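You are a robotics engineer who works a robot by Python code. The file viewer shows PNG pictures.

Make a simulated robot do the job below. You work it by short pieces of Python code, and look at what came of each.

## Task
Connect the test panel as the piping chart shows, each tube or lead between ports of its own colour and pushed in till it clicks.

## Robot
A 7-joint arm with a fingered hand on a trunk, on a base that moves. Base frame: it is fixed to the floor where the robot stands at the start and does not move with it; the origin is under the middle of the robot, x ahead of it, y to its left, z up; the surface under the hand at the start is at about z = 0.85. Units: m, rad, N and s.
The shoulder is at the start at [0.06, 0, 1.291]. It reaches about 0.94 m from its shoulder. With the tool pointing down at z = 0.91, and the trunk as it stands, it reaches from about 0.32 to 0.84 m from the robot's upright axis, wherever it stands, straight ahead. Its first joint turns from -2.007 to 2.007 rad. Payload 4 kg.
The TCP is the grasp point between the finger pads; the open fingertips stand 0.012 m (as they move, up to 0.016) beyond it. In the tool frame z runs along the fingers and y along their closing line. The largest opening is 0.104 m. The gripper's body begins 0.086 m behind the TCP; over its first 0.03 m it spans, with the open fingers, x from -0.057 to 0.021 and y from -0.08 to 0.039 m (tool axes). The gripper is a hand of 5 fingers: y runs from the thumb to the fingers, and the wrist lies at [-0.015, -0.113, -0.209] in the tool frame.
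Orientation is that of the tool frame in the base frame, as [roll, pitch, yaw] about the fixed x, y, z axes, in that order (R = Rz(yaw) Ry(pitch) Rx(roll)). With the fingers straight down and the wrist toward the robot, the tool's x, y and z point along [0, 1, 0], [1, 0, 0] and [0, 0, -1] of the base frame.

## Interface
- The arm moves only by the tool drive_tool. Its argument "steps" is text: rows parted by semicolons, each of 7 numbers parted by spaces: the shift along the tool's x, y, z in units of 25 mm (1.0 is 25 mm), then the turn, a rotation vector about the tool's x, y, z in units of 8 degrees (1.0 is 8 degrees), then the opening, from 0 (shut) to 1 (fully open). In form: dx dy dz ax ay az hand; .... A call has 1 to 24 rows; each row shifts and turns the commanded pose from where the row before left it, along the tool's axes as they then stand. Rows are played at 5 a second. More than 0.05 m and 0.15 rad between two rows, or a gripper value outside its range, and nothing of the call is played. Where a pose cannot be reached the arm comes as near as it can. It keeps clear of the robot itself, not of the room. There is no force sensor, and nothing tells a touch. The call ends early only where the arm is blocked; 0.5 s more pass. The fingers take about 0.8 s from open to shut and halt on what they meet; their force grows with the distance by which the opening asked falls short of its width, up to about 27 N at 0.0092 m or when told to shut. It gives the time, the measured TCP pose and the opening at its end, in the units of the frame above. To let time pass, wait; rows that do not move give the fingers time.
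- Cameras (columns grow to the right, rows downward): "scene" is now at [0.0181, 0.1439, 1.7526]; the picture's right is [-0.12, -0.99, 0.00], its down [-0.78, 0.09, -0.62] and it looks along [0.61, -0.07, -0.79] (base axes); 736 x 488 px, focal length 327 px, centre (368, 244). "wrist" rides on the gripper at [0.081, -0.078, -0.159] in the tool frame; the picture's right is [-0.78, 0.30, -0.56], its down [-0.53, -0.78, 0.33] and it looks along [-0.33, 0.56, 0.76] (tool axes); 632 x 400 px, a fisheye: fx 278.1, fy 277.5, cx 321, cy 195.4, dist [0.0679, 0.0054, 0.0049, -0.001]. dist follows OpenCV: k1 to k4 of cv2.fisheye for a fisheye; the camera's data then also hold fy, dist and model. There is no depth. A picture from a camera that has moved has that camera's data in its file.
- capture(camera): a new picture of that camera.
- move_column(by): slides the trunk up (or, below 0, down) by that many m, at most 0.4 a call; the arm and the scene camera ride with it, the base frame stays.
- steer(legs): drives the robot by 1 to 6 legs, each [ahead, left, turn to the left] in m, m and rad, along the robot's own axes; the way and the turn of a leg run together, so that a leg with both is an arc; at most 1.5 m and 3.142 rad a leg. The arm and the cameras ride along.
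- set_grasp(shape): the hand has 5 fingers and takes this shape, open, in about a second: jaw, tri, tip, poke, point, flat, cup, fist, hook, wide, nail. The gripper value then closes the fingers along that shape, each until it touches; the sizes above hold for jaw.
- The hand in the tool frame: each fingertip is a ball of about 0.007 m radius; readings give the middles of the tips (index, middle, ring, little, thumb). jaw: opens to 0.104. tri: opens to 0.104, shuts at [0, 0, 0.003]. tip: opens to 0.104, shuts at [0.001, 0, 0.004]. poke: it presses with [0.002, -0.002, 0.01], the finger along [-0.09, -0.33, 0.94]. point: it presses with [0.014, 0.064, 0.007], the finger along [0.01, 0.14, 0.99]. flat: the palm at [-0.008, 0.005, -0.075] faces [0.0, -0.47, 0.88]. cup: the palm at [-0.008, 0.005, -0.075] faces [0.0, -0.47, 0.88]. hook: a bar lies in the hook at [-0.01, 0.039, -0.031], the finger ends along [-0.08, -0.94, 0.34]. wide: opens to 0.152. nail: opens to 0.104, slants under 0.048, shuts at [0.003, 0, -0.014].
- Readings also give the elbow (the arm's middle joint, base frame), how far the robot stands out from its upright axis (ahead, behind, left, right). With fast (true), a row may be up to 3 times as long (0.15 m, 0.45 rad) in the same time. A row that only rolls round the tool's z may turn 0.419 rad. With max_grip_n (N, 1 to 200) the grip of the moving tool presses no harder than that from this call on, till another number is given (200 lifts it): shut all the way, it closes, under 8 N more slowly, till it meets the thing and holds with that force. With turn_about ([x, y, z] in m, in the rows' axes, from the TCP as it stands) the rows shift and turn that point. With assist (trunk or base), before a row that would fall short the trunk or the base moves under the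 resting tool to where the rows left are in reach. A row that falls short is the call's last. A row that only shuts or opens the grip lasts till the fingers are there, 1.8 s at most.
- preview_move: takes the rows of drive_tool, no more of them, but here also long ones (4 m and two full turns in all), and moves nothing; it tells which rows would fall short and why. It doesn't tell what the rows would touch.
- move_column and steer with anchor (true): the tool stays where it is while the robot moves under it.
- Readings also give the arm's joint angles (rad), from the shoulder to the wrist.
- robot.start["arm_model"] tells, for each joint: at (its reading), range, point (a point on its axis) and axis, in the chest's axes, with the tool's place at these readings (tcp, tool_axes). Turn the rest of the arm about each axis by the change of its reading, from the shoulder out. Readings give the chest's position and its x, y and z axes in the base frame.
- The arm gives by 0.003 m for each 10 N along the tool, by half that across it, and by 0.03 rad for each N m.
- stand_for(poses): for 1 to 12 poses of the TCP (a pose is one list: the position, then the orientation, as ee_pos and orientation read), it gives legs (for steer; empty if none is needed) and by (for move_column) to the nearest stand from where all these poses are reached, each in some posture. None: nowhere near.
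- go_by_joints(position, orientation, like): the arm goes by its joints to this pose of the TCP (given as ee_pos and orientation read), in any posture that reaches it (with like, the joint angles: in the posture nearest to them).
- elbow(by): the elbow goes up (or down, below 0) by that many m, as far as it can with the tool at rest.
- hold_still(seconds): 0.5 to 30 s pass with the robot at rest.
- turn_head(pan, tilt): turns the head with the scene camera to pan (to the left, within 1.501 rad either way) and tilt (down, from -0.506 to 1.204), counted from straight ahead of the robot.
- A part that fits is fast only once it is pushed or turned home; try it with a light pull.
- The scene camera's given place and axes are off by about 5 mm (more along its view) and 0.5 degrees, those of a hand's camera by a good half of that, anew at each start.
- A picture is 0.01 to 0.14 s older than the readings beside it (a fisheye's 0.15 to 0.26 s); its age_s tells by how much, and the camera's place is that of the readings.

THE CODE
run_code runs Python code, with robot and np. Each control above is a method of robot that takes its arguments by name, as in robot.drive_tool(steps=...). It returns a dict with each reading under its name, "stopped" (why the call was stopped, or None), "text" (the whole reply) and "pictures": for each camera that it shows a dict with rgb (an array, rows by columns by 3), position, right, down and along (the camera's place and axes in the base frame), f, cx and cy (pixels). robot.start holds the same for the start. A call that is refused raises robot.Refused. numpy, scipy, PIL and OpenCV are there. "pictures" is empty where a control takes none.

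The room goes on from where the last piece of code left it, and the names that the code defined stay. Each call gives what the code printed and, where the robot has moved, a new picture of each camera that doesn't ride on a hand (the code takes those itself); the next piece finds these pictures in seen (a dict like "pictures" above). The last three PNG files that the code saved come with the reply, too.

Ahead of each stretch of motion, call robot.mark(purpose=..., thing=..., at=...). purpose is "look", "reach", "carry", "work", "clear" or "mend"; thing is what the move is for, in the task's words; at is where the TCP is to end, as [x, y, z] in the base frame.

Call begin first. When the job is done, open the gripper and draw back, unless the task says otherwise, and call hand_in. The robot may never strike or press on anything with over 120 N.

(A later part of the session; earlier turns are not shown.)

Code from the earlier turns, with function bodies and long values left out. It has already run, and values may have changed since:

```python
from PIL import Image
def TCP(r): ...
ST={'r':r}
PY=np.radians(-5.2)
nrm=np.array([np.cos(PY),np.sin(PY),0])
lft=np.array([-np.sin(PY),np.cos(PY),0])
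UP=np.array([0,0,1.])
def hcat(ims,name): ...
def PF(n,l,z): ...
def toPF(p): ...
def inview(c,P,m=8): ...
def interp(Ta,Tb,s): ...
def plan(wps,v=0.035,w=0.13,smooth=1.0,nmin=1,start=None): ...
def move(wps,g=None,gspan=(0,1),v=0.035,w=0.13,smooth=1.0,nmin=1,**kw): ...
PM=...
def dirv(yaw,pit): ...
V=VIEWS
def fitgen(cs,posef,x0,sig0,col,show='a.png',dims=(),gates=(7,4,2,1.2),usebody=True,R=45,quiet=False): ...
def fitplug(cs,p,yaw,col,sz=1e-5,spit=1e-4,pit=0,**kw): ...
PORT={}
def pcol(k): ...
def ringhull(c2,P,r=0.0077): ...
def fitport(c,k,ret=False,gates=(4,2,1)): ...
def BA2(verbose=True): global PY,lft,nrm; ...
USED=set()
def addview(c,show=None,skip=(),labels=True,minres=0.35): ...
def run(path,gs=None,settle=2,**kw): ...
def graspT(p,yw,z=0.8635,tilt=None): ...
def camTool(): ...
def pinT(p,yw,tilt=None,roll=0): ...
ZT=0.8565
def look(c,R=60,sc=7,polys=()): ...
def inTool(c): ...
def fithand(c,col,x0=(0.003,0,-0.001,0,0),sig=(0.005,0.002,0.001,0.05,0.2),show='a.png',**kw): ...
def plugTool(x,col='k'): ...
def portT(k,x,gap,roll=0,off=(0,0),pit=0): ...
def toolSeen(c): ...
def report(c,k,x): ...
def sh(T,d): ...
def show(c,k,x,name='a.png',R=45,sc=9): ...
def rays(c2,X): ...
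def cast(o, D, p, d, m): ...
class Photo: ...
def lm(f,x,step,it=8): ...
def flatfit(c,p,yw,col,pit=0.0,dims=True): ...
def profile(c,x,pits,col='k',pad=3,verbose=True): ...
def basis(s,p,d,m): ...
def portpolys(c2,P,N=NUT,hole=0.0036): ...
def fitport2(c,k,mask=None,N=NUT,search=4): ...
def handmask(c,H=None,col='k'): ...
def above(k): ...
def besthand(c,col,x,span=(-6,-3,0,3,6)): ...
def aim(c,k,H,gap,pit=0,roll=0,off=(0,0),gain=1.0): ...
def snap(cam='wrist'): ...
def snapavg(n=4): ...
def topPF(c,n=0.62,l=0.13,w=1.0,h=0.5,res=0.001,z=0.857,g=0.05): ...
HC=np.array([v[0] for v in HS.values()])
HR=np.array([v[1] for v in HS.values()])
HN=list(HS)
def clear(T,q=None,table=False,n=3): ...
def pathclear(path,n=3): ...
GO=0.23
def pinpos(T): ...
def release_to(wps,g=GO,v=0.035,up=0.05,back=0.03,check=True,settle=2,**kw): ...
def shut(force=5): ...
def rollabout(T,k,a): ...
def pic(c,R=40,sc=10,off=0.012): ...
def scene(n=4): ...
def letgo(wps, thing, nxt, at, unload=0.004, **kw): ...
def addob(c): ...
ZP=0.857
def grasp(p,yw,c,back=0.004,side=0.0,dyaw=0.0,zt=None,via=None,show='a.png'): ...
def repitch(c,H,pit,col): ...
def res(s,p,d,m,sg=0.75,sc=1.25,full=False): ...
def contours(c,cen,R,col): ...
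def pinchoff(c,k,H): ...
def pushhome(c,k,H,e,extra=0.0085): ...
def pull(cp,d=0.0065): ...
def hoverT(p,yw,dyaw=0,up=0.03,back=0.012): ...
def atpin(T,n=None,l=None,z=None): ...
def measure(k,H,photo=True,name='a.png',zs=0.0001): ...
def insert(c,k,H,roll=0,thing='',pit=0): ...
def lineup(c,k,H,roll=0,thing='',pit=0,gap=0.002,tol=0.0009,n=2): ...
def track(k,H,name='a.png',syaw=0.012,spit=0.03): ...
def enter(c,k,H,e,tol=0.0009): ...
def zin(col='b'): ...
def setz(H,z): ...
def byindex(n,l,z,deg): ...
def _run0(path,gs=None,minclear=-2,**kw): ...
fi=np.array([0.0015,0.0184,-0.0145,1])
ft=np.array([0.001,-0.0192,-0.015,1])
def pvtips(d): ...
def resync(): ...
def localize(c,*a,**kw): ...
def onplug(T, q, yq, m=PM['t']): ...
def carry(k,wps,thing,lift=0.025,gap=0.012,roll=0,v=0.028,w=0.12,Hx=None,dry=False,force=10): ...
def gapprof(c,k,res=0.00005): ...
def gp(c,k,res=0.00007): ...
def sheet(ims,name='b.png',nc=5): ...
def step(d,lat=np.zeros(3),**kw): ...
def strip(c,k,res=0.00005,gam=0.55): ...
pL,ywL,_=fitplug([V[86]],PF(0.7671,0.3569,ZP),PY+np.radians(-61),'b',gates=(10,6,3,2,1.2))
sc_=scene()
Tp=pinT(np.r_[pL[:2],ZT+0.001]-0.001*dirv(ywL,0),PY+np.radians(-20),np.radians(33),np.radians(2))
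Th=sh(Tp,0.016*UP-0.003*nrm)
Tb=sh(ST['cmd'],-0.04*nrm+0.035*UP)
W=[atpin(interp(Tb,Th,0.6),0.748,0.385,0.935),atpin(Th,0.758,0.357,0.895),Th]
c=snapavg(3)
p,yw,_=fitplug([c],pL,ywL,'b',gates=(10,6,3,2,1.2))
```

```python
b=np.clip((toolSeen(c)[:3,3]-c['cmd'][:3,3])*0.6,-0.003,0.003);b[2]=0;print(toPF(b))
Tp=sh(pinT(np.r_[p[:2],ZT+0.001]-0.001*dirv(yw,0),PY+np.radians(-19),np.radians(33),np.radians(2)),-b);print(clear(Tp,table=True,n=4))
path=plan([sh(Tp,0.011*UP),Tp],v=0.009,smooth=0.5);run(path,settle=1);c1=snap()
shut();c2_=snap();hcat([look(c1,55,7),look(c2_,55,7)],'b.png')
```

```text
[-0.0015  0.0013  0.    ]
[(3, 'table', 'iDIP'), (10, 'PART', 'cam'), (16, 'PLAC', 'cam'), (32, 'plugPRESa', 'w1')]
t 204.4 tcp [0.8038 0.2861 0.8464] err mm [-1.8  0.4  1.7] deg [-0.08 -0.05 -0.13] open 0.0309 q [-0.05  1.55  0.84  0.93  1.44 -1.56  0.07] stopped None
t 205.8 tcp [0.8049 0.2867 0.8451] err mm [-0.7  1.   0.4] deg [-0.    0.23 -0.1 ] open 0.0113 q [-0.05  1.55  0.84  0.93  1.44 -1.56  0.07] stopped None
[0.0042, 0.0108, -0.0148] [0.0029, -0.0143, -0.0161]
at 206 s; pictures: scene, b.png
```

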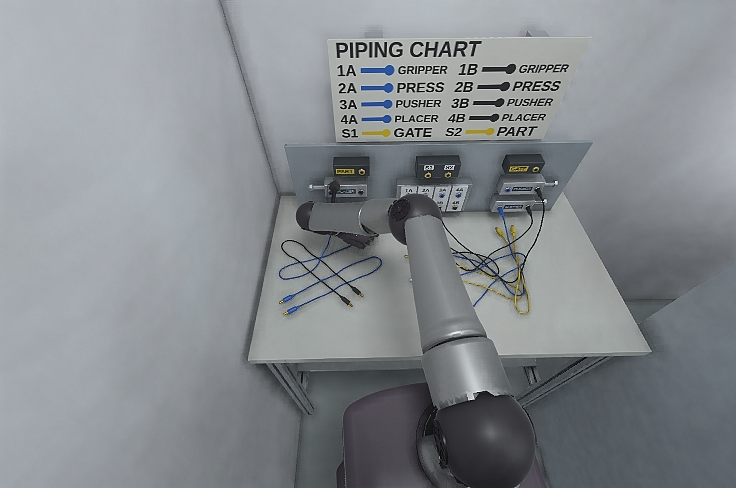

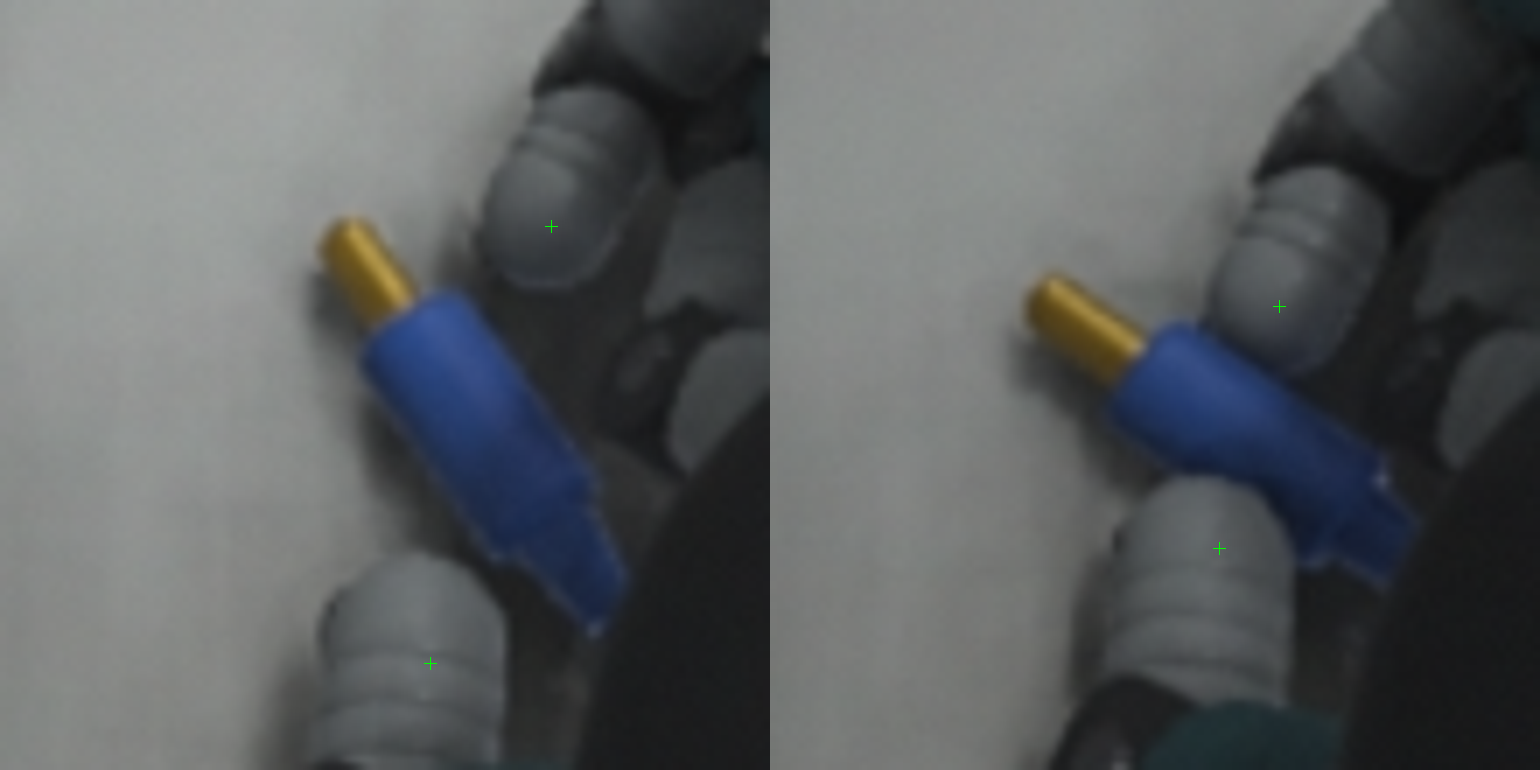

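```python
vv=[V[86],c]
topPF(c,n=0.64,l=0.19,w=0.2,h=0.16,res=0.00018,g=0.01).save('b.png')
pk,ywk,_=fitplug(vv,PF(0.662,0.222,ZP),PY+np.radians(110),'k',gates=(10,6,3,2,1.2));print(toPF(pk),np.degrees(ywk-PY))
pb,ywb,_=fitplug(vv,PF(0.685,0.183,ZP),PY+np.radians(90),'b',gates=(10,6,3,2,1.2));print(toPF(pb),np.degrees(ywb-PY))
```

```text
plug [0.6902 0.1542 0.857 ] yaw 86.7 pitch 0.0 sd mm [0.1  0.16 0.01] deg [0.5 0. ] [(59, 100), (61, 110)]
[0.6744 0.2129 0.857 ] 91.63920424913367
plug [0.7008 0.1135 0.857 ] yaw 73.7 pitch -0.0 sd mm [0.17 0.38 0.01] deg [0.5 0. ] [(54, 56), (47, 58)]
[0.6885 0.1733 0.857 ] 78.6061525605845
at 206 s; pictures: b.png, a.png
```

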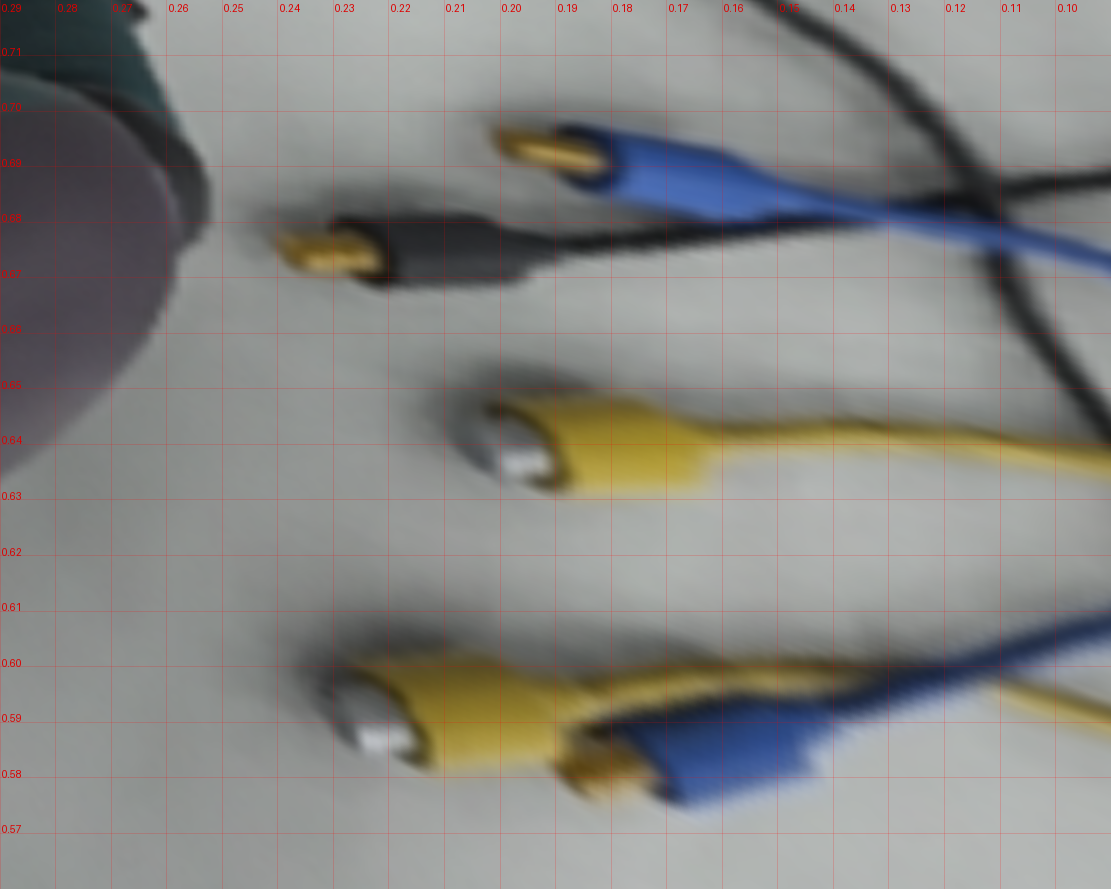

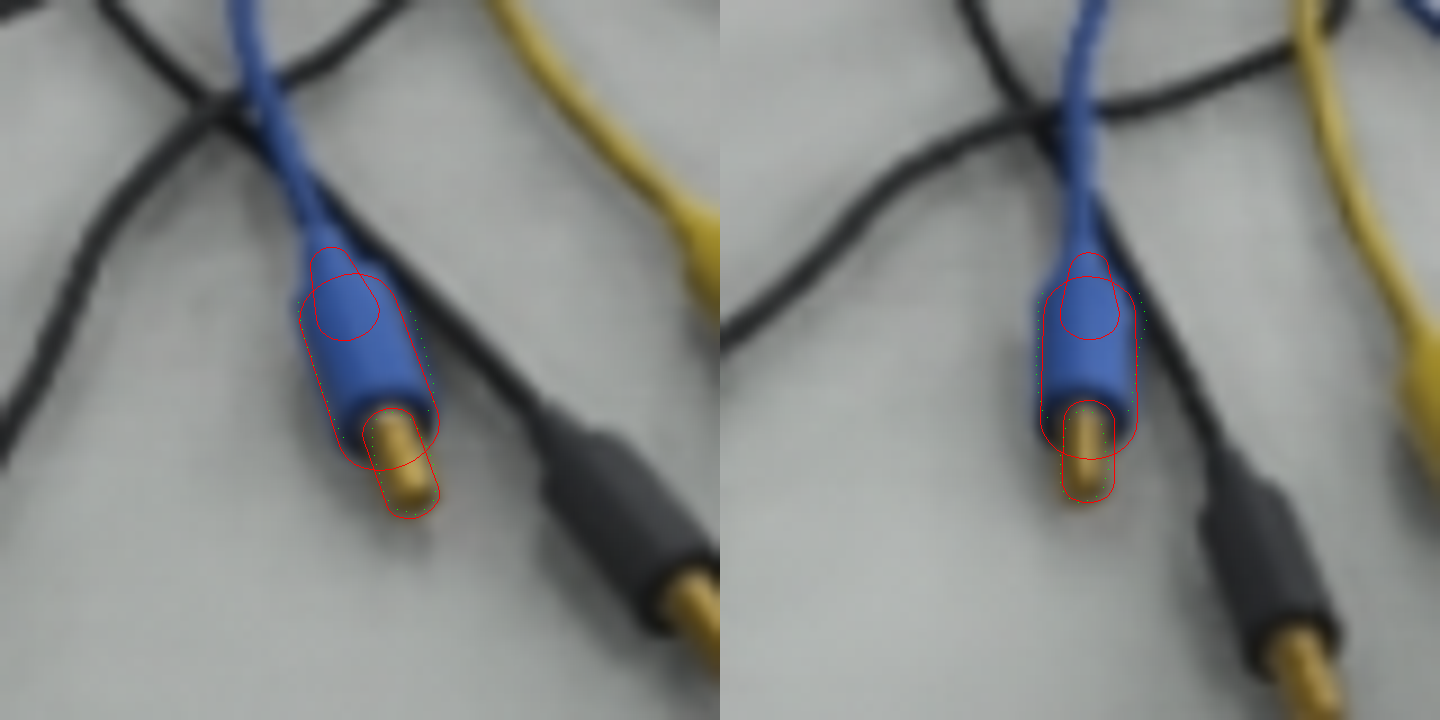

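```python
q=PF(0.59,0.21,0.858)
for v in V[68:]:
    if v['cam']=='wrist' and inview(v,q,25) and np.linalg.norm(v['position']-q)<0.21:print(v['id'],np.round(toPF(v['position']-q),3),'d' in v)
ims=[]
for i in (69,71,73):
    v=V[i]
    if v['cam']=='wrist':ims.append(topPF(v,n=0.59,l=0.205,w=0.06,h=0.04,res=0.00008,g=0.005,z=0.857))
sheet(ims,'b.png',2)
```

```text
69 [-0.005  0.022  0.198] True
72 [-0.001  0.046  0.183] True
73 [-0.024  0.015  0.172] True
75 [-0.016  0.077  0.159] True
at 206 s; pictures: b.png
```

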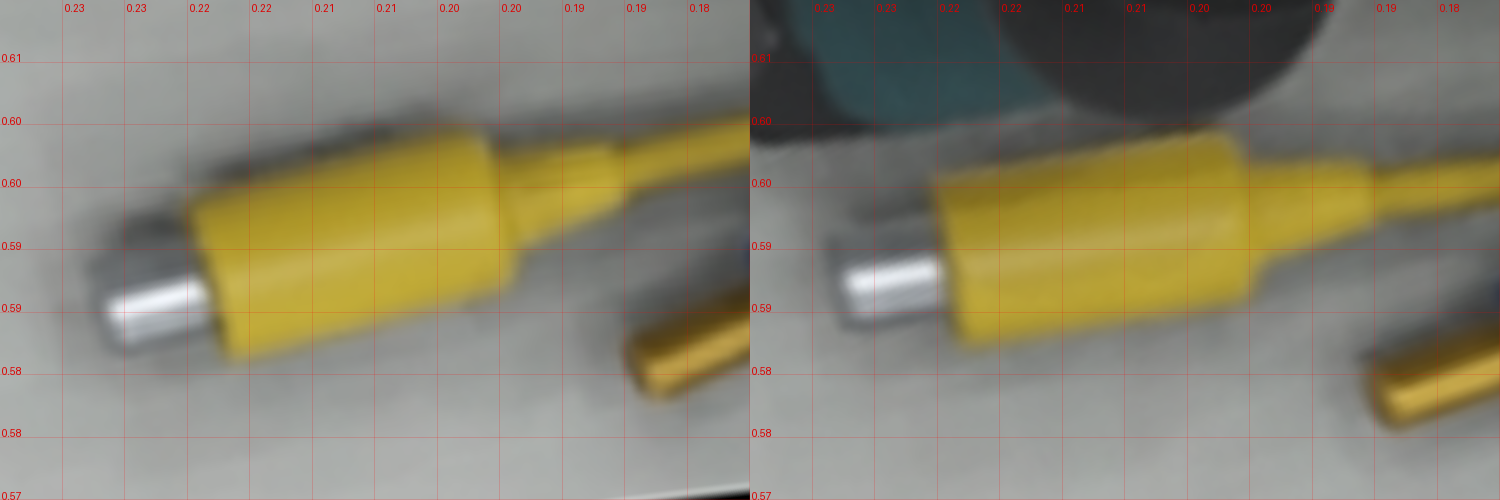

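```python
x,sd,n=fitgen([V[69]],lambda x,c:(x[:3],dirv(x[3],x[4])),np.r_[PF(0.5957,0.2075,0.8575),PY+np.radians(105),0],[0.01,0.01,1e-5,0.3,1e-4],'y',dims=('rb','hb'),gates=(6,3,2,1.2));print(n)
PM['y'].update(rb=0.0068,hb=0.012,rt=0.0044,lt=0.009,rc=0.004,lc=0.011)
py,ywy,_=fitplug(vv,PF(0.639,0.18,0.858),PY+np.radians(100),'y',gates=(10,6,3,2,1.2),show='b.png');print(toPF(py),np.degrees(ywy-PY))
def onplug(T,q,yq,col='k'):
    m=PM['y' if col=='y' else 't'];P=np.r_[HC,[fi[:3],ft[:3]]]@T[:3,:3].T+T[:3,3];R=np.r_[HR,0.007,0.007];N=HN+['itip','ttip'];d=dirv(yq,0);q=np.r_[q[:2],0.85+m['rb']]
    s=(P-q)@d;r=np.linalg.norm(P-q-s[:,None]*d,axis=1);g=[]
    for a,b_,rr in((-m['hb'],m['hb'],m['rb']),(m['hb'],m['hb']+m['lt'],m['rt']),(-m['hb']-m['lc'],-m['hb'],0.0033)):
        g.append(np.hypot(np.maximum(0,np.maximum(a-s,s-b_)),np.maximum(0,r-rr))-R)
    g=np.min(g,0);i=g.argmin();return round(float(g[i])*1000,1),N[i]
for dy in (-10,-6,-3,0,4):
  for bk in (0.004,0.002):
    T=pinT(np.r_[pk[:2],ZT]-bk*dirv(ywk,0),ywk+np.radians(dy));print(dy,bk,onplug(T,pb,ywb),onplug(T,py,ywy,'y'))
```

```text
{'rb': 0.0131, 'hb': 0.0111}
[(0, 129)]
plug [0.6524 0.123  0.858 ] yaw 79.9 pitch 0.0 sd mm [0.2  0.43 0.01] deg [1.2 0. ] [(0, 58), (0, 60)]
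[0.6394 0.1786 0.858 ] 84.82196030893613
-10 0.004 (-4.0, 'rPIP') (1.4, 'tIP')
-10 0.002 (-4.3, 'rPIP') (3.3, 'tIP')
-6 0.004 (-2.2, 'rPIP') (-0.9, 'tIP')
-6 0.002 (-2.6, 'rPIP') (1.0, 'tIP')
-3 0.004 (-1.0, 'lPIP') (-2.5, 'tIP')
-3 0.002 (-2.5, 'lPIP') (-0.7, 'tIP')
0 0.004 (-0.6, 'lPIP') (-4.0, 'tIP')
0 0.002 (-1.7, 'lPIP') (-2.3, 'tIP')
4 0.004 (1.1, 'lPIP') (-5.5, 'tIP')
4 0.002 (0.6, 'lPIP') (-4.3, 'tIP')
at 206 s; pictures: a.png, b.png
```

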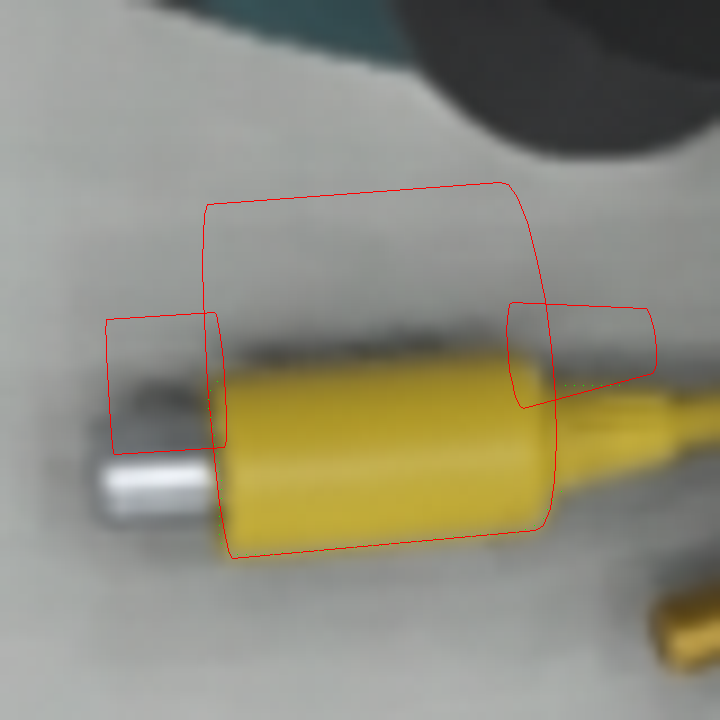

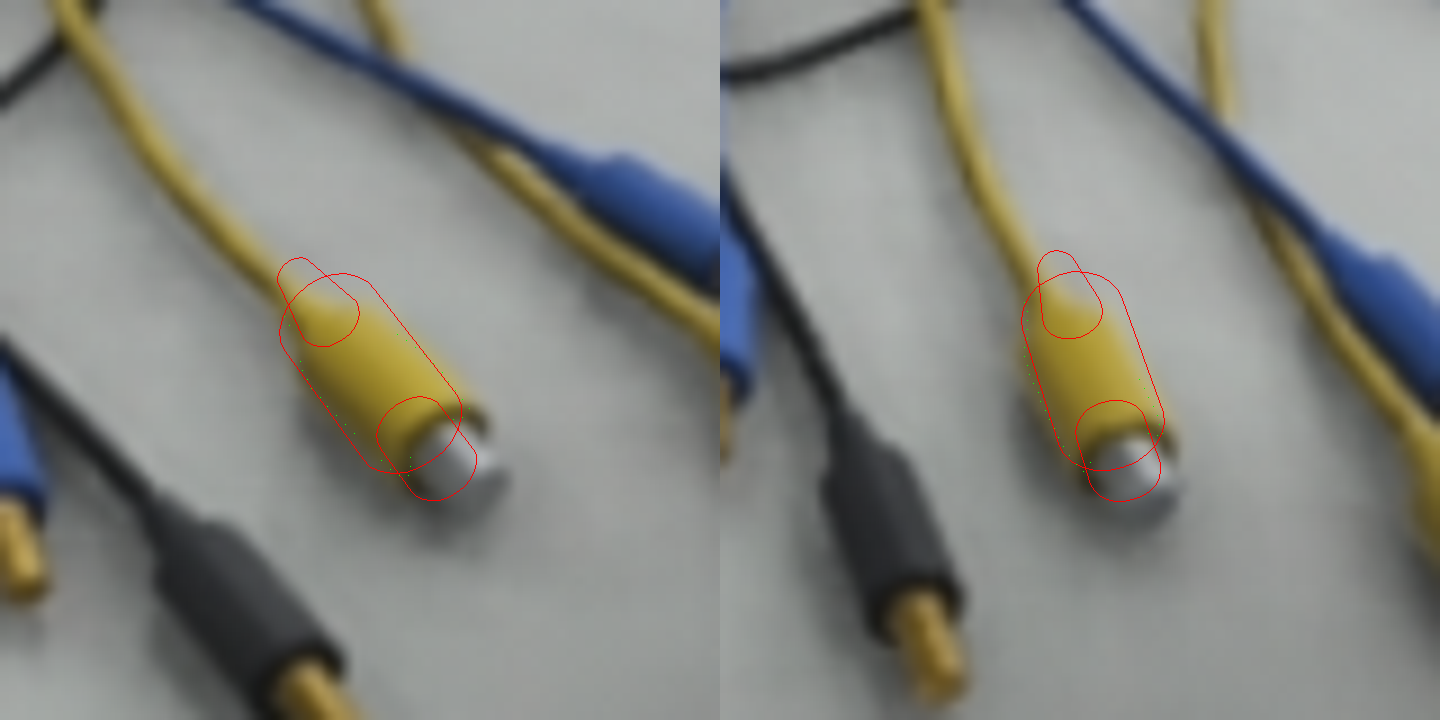

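```python
Tf=pinT(PF(0.708,0.398,0.8575),PY+np.radians(-8))
T0=ST['cmd']
path=plan([sh(T0,0.006*UP-0.012*nrm+0.004*lft),sh(Tf,0.006*UP),Tf],v=0.016,w=0.1,smooth=0.6)
robot.mark(purpose='carry',thing='free end of the blue tube of PRESS, away from the panel',at=Tf[:3,3].tolist())
run(path,settle=0)
Th=hoverT(pk,ywk,np.radians(-2),up=0.028,back=0.004)
Tu=sh(Tf,0.04*UP)
path=plan([Tu,atpin(interp(Tf,Th,0.5),0.69,0.31,0.925),atpin(interp(Tf,Th,0.95),0.675,0.22,0.91),Th],smooth=0.8);print(pathclear(path),len(path))
robot.mark(purpose='clear',thing='free end of the blue tube of PRESS',at=Tu[:3,3].tolist())
_run0([Tf,Tf],[0.12,0.22])
robot.mark(purpose='reach',thing='black tube from 2B, for PRESS',at=pinT(pk,ywk)[:3,3].tolist())
run(path,list(np.linspace(GO,0.19,len(path))))
c=snapavg(3);localize(c)
p,yw,_=fitplug([c],pk,ywk,'k',gates=(10,6,3,2,1.2));print(toPF(p),np.degrees(yw-PY))
Image.fromarray(c['rgb']).resize((1264,800),Image.LANCZOS).save('b.png')
```

```text
t 207.7 tcp [0.7425 0.3343 0.8436] err mm [-2.1  0.3 -0.8] deg [ 0.05  0.08 -0.06] open 0.0075 q [-0.05  1.48  0.84  1.23  1.41 -1.56  0.13] stopped None
[(44, 'plug1B', 'iPIP', 12), (45, 'plug2B', 'iPIP', 15), (63, 'plugPRESa', 'tIP', 1)] 16
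t 209.3 tcp [0.7431 0.3337 0.8448] err mm [-1.5 -0.3  0.4] deg [-0.    0.33 -0.18] open 0.0248 q [-0.05  1.48  0.85  1.23  1.42 -1.56  0.13] stopped None
t 213.8 tcp [0.6891 0.1529 0.8716] err mm [-1.6  1.5  0.2] deg [-0.08  0.14 -0.07] open 0.0206 q [ 1.02  1.28  0.81  1.79 -0.13 -0.06 -0.42] stopped None
loc [ 1.3  0.4 -0.7 -2.2  2.3  2.5] {'1A': [0.2, 0.1], '2A': [0.1, -0.1], '3A': [0.0, 0.0], '4A': [-0.0, 0.1]}
plug [0.6901 0.1547 0.857 ] yaw 86.2 pitch -0.0 sd mm [0.06 0.09 0.01] deg [0.3 0. ] [(86, 167)]
[0.6742 0.2134 0.857 ] 91.12582082936152
at 214 s; pictures: scene, a.png, b.png
```

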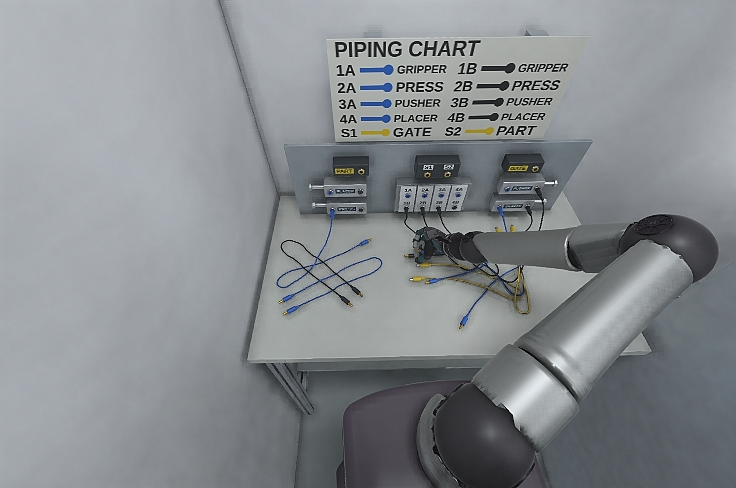

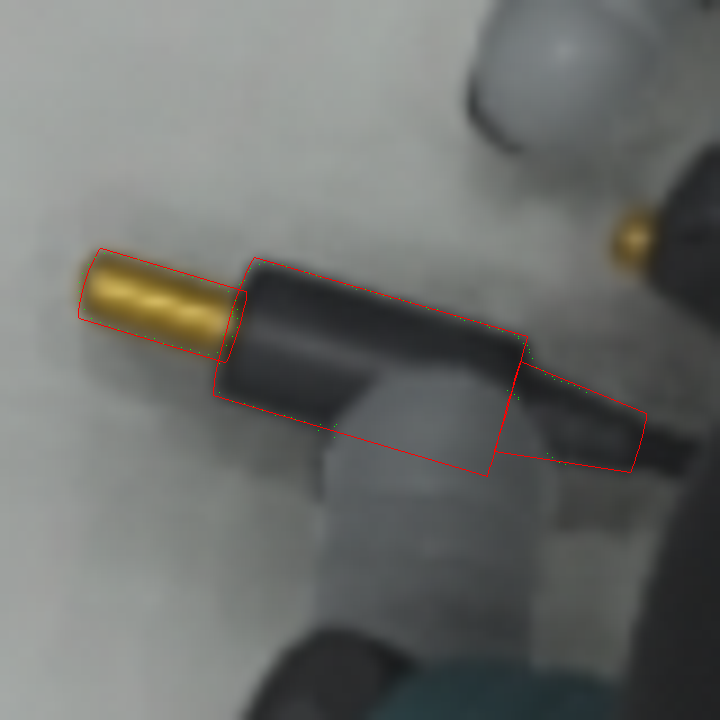

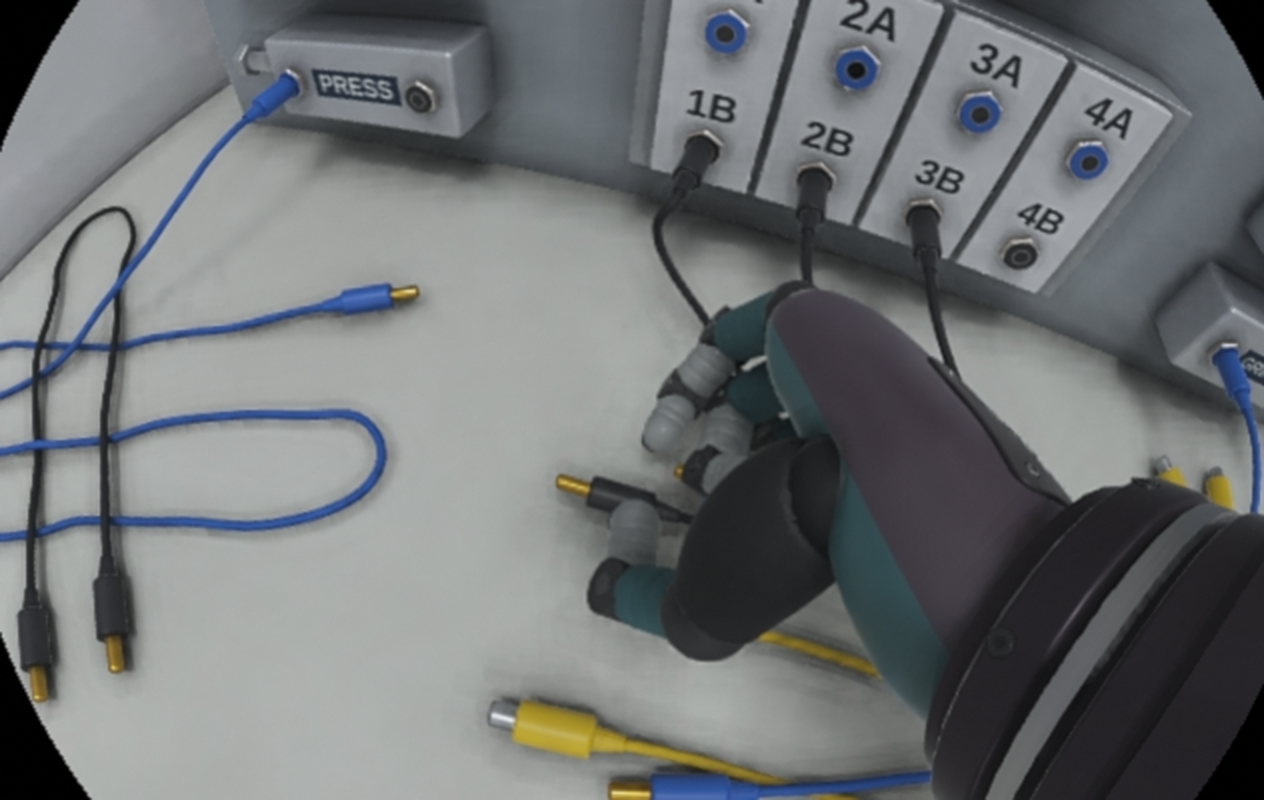

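```python
topPF(c,n=0.68,l=0.36,w=0.36,h=0.26,res=0.0003,g=0.02).save('b.png')
py=PF(0.638,0.185,0.858);ywy=PY+np.radians(98)
for dy in (-4,0,4):
  for bk,sd in ((0.003,-0.002),(-0.005,-0.002),(-0.009,-0.002)):
    T=pinT(np.r_[p[:2],ZT]-bk*dirv(yw,0)+sd*dirv(yw+np.pi/2,0),yw+np.radians(dy));print(dy,bk,onplug(T,pb,ywb),onplug(T,py,ywy,'y'))
```

```text
-4 0.003 (-1.8, 'lPIP') (-3.2, 'tIP')
-4 -0.005 (-4.3, 'lPIP') (2.0, 'tIP')
-4 -0.009 (-4.7, 'lPIP') (5.5, 'tIP')
0 0.003 (-0.5, 'lPIP') (-3.4, 'tIP')
0 -0.005 (-2.1, 'lPIP') (0.1, 'tIP')
0 -0.009 (-2.7, 'lPIP') (3.4, 'tIP')
4 0.003 (1.9, 'lPIP') (-3.3, 'tIP')
4 -0.005 (0.4, 'lPIP') (-1.4, 'tIP')
4 -0.009 (-0.3, 'lPIP') (1.5, 'tIP')
at 214 s; pictures: b.png
```

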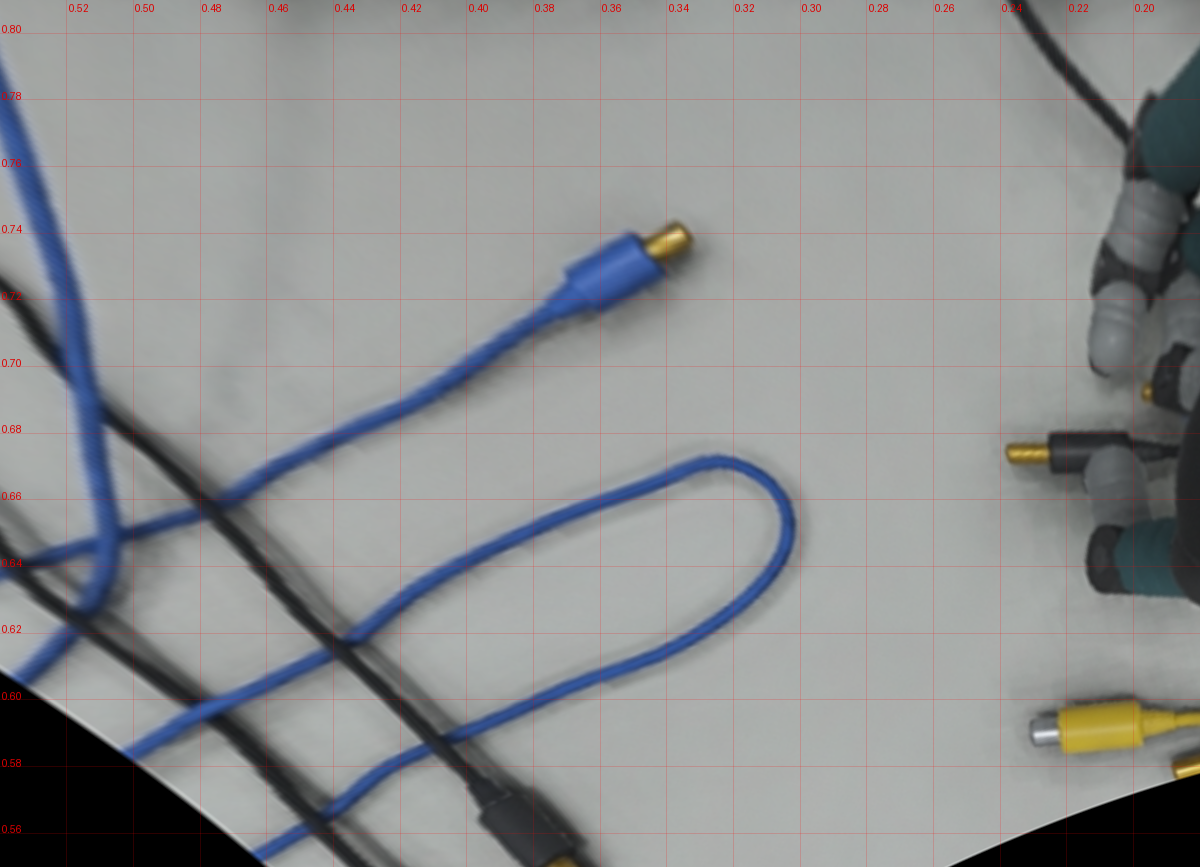

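```python
b=np.clip((toolSeen(c)[:3,3]-c['cmd'][:3,3])*0.7,-0.003,0.003);b[2]=0;print(toPF(b))
def at_(bk,sd,dy,z=ZT):return sh(pinT(np.r_[p[:2],z]-bk*dirv(yw,0)+sd*dirv(yw+np.pi/2,0),yw+np.radians(dy)),-b)
W=[at_(-0.008,-0.002,4,ZT+0.013),at_(-0.008,-0.002,4,ZT+0.0008),at_(0.004,-0.0015,2)]
path=plan(W,v=0.009,smooth=0.4);print(len(path));run(path,settle=1);c1=snap();print('pinch z %.4f'%pinpos(TCP(ST['r']))[2]);look(c1,70,7).save('b.png')
```

```text
[-0.0013 -0.0005  0.    ]
7
t 215.6 tcp [0.6938 0.1587 0.848 ] err mm [0.5 2.4 4.6] deg [-1.19 -0.25  0.28] open 0.0206 q [ 0.99  1.35  0.8   1.72 -0.18 -0.02 -0.47] stopped None
pinch z 0.8612
at 216 s; pictures: scene, b.png
```

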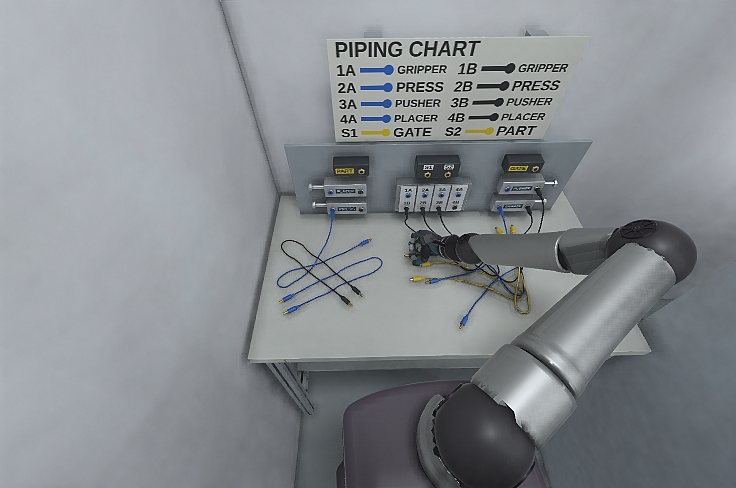

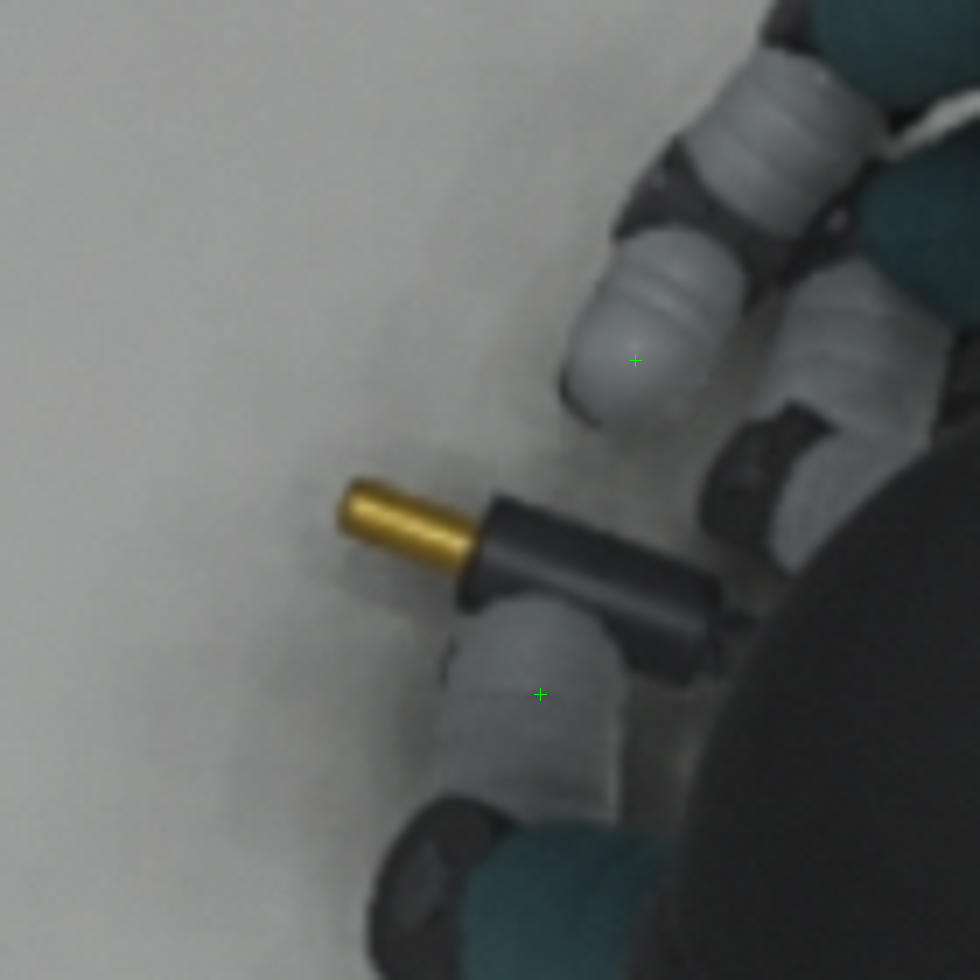

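```python
TI=np.radians(20)
Ts=sh(pinT(np.r_[p[:2],ZT+0.005]-0.004*dirv(yw,0)-0.0005*dirv(yw+np.pi/2,0),yw-np.radians(2),TI),-b*0)
move([sh(ST['cmd'],0.006*UP),Ts],v=0.008,w=0.09,smooth=0.5);c=snapavg(3);localize(c)
p,yw,_=fitplug([c],p,yw,'k',gates=(10,6,3,2,1.2));print(toPF(p),np.degrees(yw-PY),toPF(pinpos(toolSeen(c))))
look(c,70,7).save('b.png')
```

```text
t 217.6 tcp [0.6894 0.1548 0.8478] err mm [-1.7  1.2  0.1] deg [0.06 0.03 0.21] open 0.0206 q [ 0.82  1.18  0.64  1.81 -0.06 -0.2  -0.4 ] stopped None
loc [-0.5 -0.3  0.1 -1.9 -0.8 -0.8] {'2A': [0.2, -0.0], '3A': [-0.2, 0.0]}
plug [0.6885 0.154  0.857 ] yaw 86.7 pitch -0.0 sd mm [0.05 0.08 0.01] deg [0.2 0. ] [(99, 237)]
[0.6727 0.2126 0.857 ] 91.60025943048441 [0.6734 0.2106 0.8613]
at 218 s; pictures: scene, a.png, b.png
```

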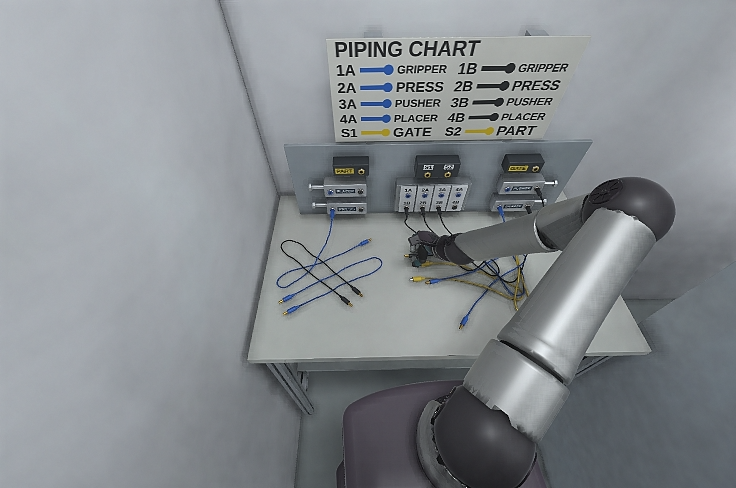

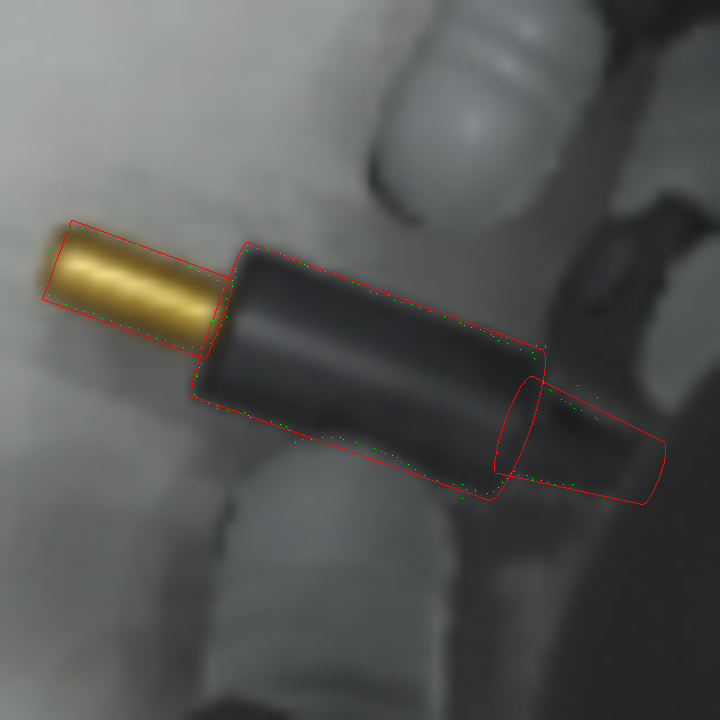

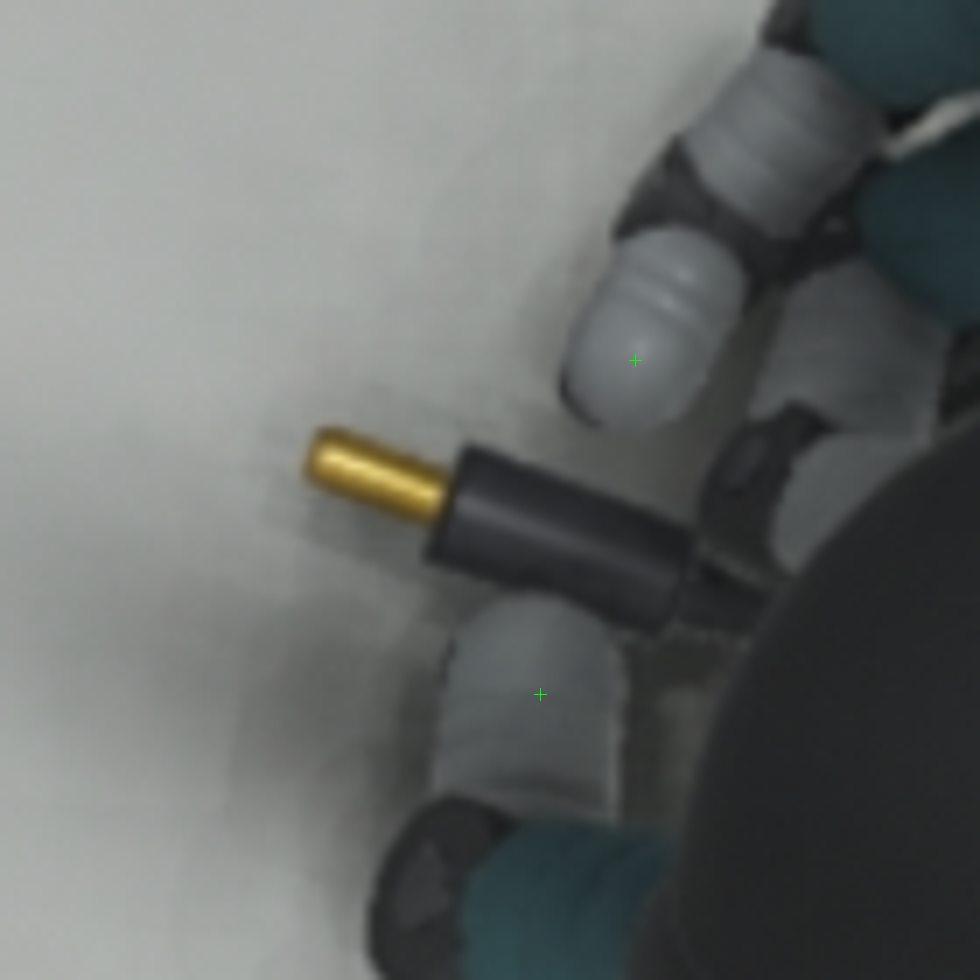

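```python
run([sh(ST['cmd'],-0.005*UP-0.0015*dirv(yw,0))],settle=1);print('pinch z %.4f'%pinpos(TCP(ST['r']))[2])
shut(4)
T0=ST['cmd'];q0_=toPF(pinpos(T0))
W=[pinT(PF(q0_[0]+0.003,q0_[1]+0.028,0.8572),yw-np.radians(6),np.radians(22)),pinT(PF(q0_[0]+0.012,q0_[1]+0.055,0.8564),yw-np.radians(16),np.radians(31))]
robot.mark(purpose='carry',thing='black tube from 2B to PRESS',at=(PORT['PRESb']-0.03*nrm).tolist())
move(W,v=0.016,w=0.08,smooth=0.6);print('pinch z %.4f'%pinpos(TCP(ST['r']))[2])
c=snapavg();H=fithand(c,'k',x0=(0.004,0.001,zin(),np.radians(3),0),sig=(0.005,0.003,0.0001,0.2,0.1),show='a.png',gates=(6,3,2,1.2));H[2]=zin();H=besthand(c,'k',H)
Image.fromarray(c['rgb']).resize((1264,800),Image.LANCZOS).save('b.png')
```

```text
t 218.4 tcp [0.6907 0.153  0.8448] err mm [-0.3  0.9  2.1] deg [-0.13 -0.13  0.21] open 0.0206 q [ 0.82  1.19  0.64  1.8  -0.07 -0.21 -0.41] stopped None
pinch z 0.8586
t 219.8 tcp [0.6889 0.154  0.8428] err mm [-2.1  1.9  0.1] deg [-0.13 -0.07  0.23] open 0.0086 q [ 0.82  1.2   0.64  1.8  -0.07 -0.21 -0.41] stopped None
[0.0041, 0.0102, -0.0142] [0.0036, -0.0132, -0.0163]
t 221.7 tcp [0.7074 0.2078 0.8437] err mm [-1.8 -0.2  0.3] deg [-0.26  0.12  0.05] open 0.0081 q [ 0.78  1.29  0.72  1.84  0.06 -0.44 -0.28] stopped None
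pinch z 0.8568
in hand mm [ 3.6  0.4 -1.5] yaw,pitch [ 0.4 -0.9] sd [0.1 0.1 0.1] [0.8 1.8] tip [27.5  0.5 -1.8] [(96, 193)] tips [[1.7, -10.7, 1.2], [0.5, 12.3, 1.4]]
photo {-7: 47.0, -4: 20.0, -1: 5.0, 2: 0.0, 5: 17.0} -> mm [ 3.6  0.6 -1.5] yaw,pitch [0.5 0.8]
at 222 s; pictures: scene, a.png, b.png
```

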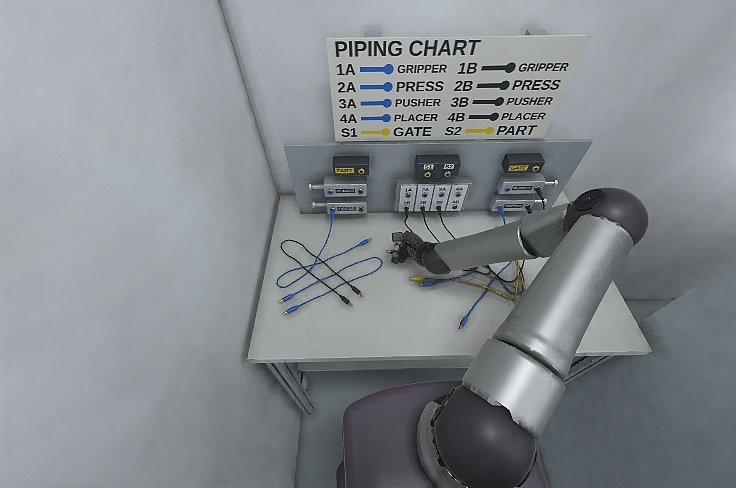

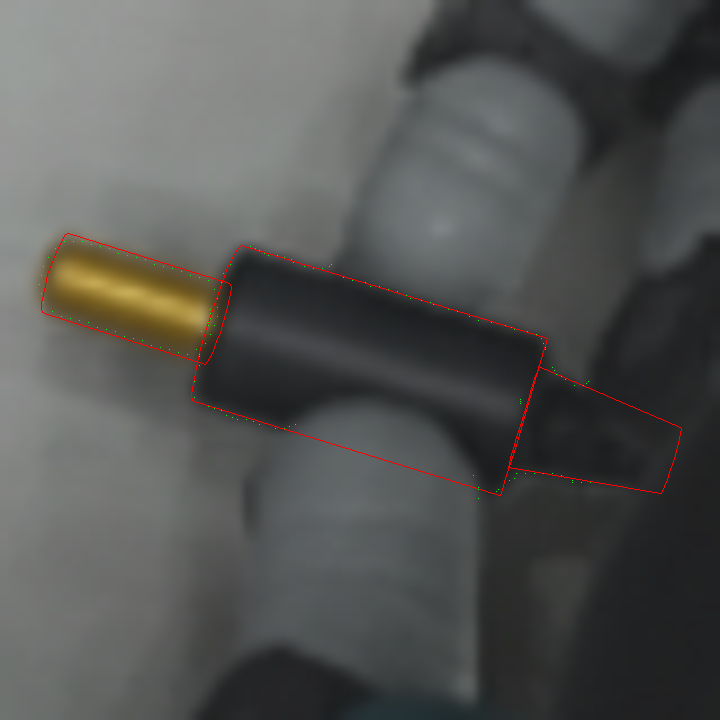

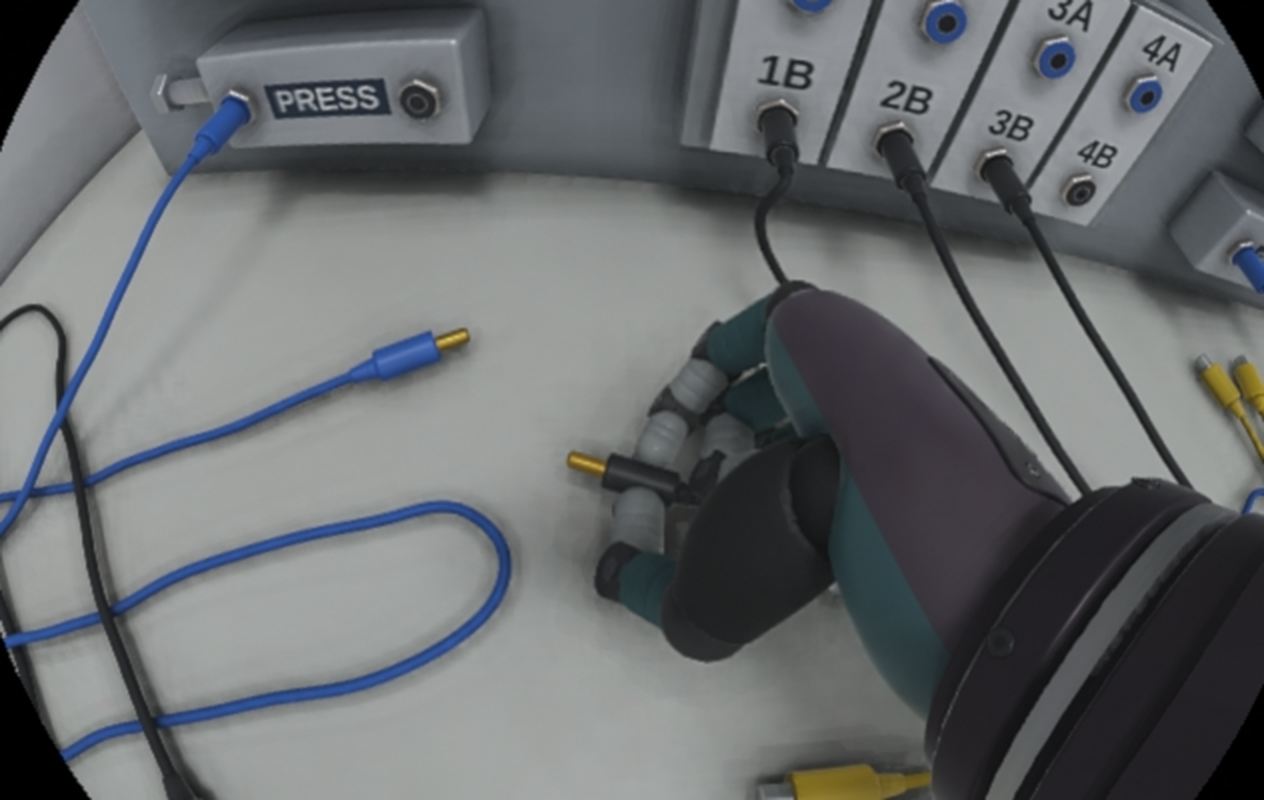

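```python
k='PRESb';H[3]=np.radians(3);H[4]=np.radians(4)
for ro in (-14,-10,-6,0,20,30):print(ro,clear(portT(k,H,-0.016,roll=np.radians(ro)),n=4))
ROLL=np.radians(-11)
c,H,e=carry(k,[(0.3,0.70,0.30,0.905),(0.85,0.728,0.355,0.92)],'black tube from 2B to PRESS',lift=0.02,roll=ROLL,Hx=H)
Image.fromarray(c['rgb']).resize((1264,800),Image.LANCZOS).save('b.png')
```

```text
-14 [(9, 'PRES', 'tIP'), (22, 'plugPRESa', 'tMCP'), (24, 'PLAC', 'tB'), (28, 'PART', 'cam')]
-10 [(9, 'PRES', 'tIP'), (17, 'PART', 'cam'), (24, 'PLAC', 'tB'), (26, 'plugPRESa', 'tMCP')]
-6 [(5, 'PART', 'cam'), (9, 'PRES', 'tIP'), (24, 'PLAC', 'tMCP'), (30, 'plugPRESa', 'tMCP')]
0 [(-11, 'PART', 'cam'), (9, 'PRES', 'tIP'), (21, 'PLAC', 'tMCP'), (36, 'plugPRESa', 'tMCP')]
20 [(2, 'PART', 'cam'), (9, 'PRES', 'tIP'), (17, 'PLAC', 'tMCP'), (30, 'chart', 'cam')]
30 [(2, 'PART', 'cam'), (10, 'PRES', 'tIP'), (17, 'PLAC', 'tMCP'), (30, 'chart', 'cam')]
end clear [(9, 'PRES', 'tIP'), (20, 'PART', 'cam'), (24, 'PLAC', 'tB')]
[(30, 'PART', 'cam', 15), (30, 'plugPRESa', 'tMCP', 15), (37, 'PRES', 'tIP', 15)] 16
every row is in reach

t 226.2 tcp [0.7993 0.2951 0.9048] err mm [-2.5  1.3  1.2] deg [ 0.26 -0.21  0.15] open 0.0059 q [-0.06  1.42  0.8   1.06  1.4  -1.63 -0.22] stopped None
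in hand mm [ 4.6  1.3 -1.5] yaw,pitch [4.  6.6] sd [0.1 0.1 0.1] [0.8 1.6] tip [28.3  3.   1.3] [(103, 161)] tips [[1.6, -9.0, -0.1], [0.5, 12.3, 1.4]]
photo {7: 45.0, 10: 9.0, 13: 0.0, 16: 35.0, 19: 105.0} -> mm [ 4.7  1.5 -1.5] yaw,pitch [ 7.  12.1]
loc [ 0.3  0.2 -0.1 -3.2  0.8 -0.5] {'PLACb': [-0.1, -0.0], 'PRESb': [0.0, 0.1]}
tip rel. port (n,l,z) mm [-13.4   5.    3.3] dir yaw,pitch [5.6 7.4] seen-cmd [-2.1  2.   0.5] [ 0.25 -0.22  0.22]
at 226 s; pictures: scene, a.png, b.png
```

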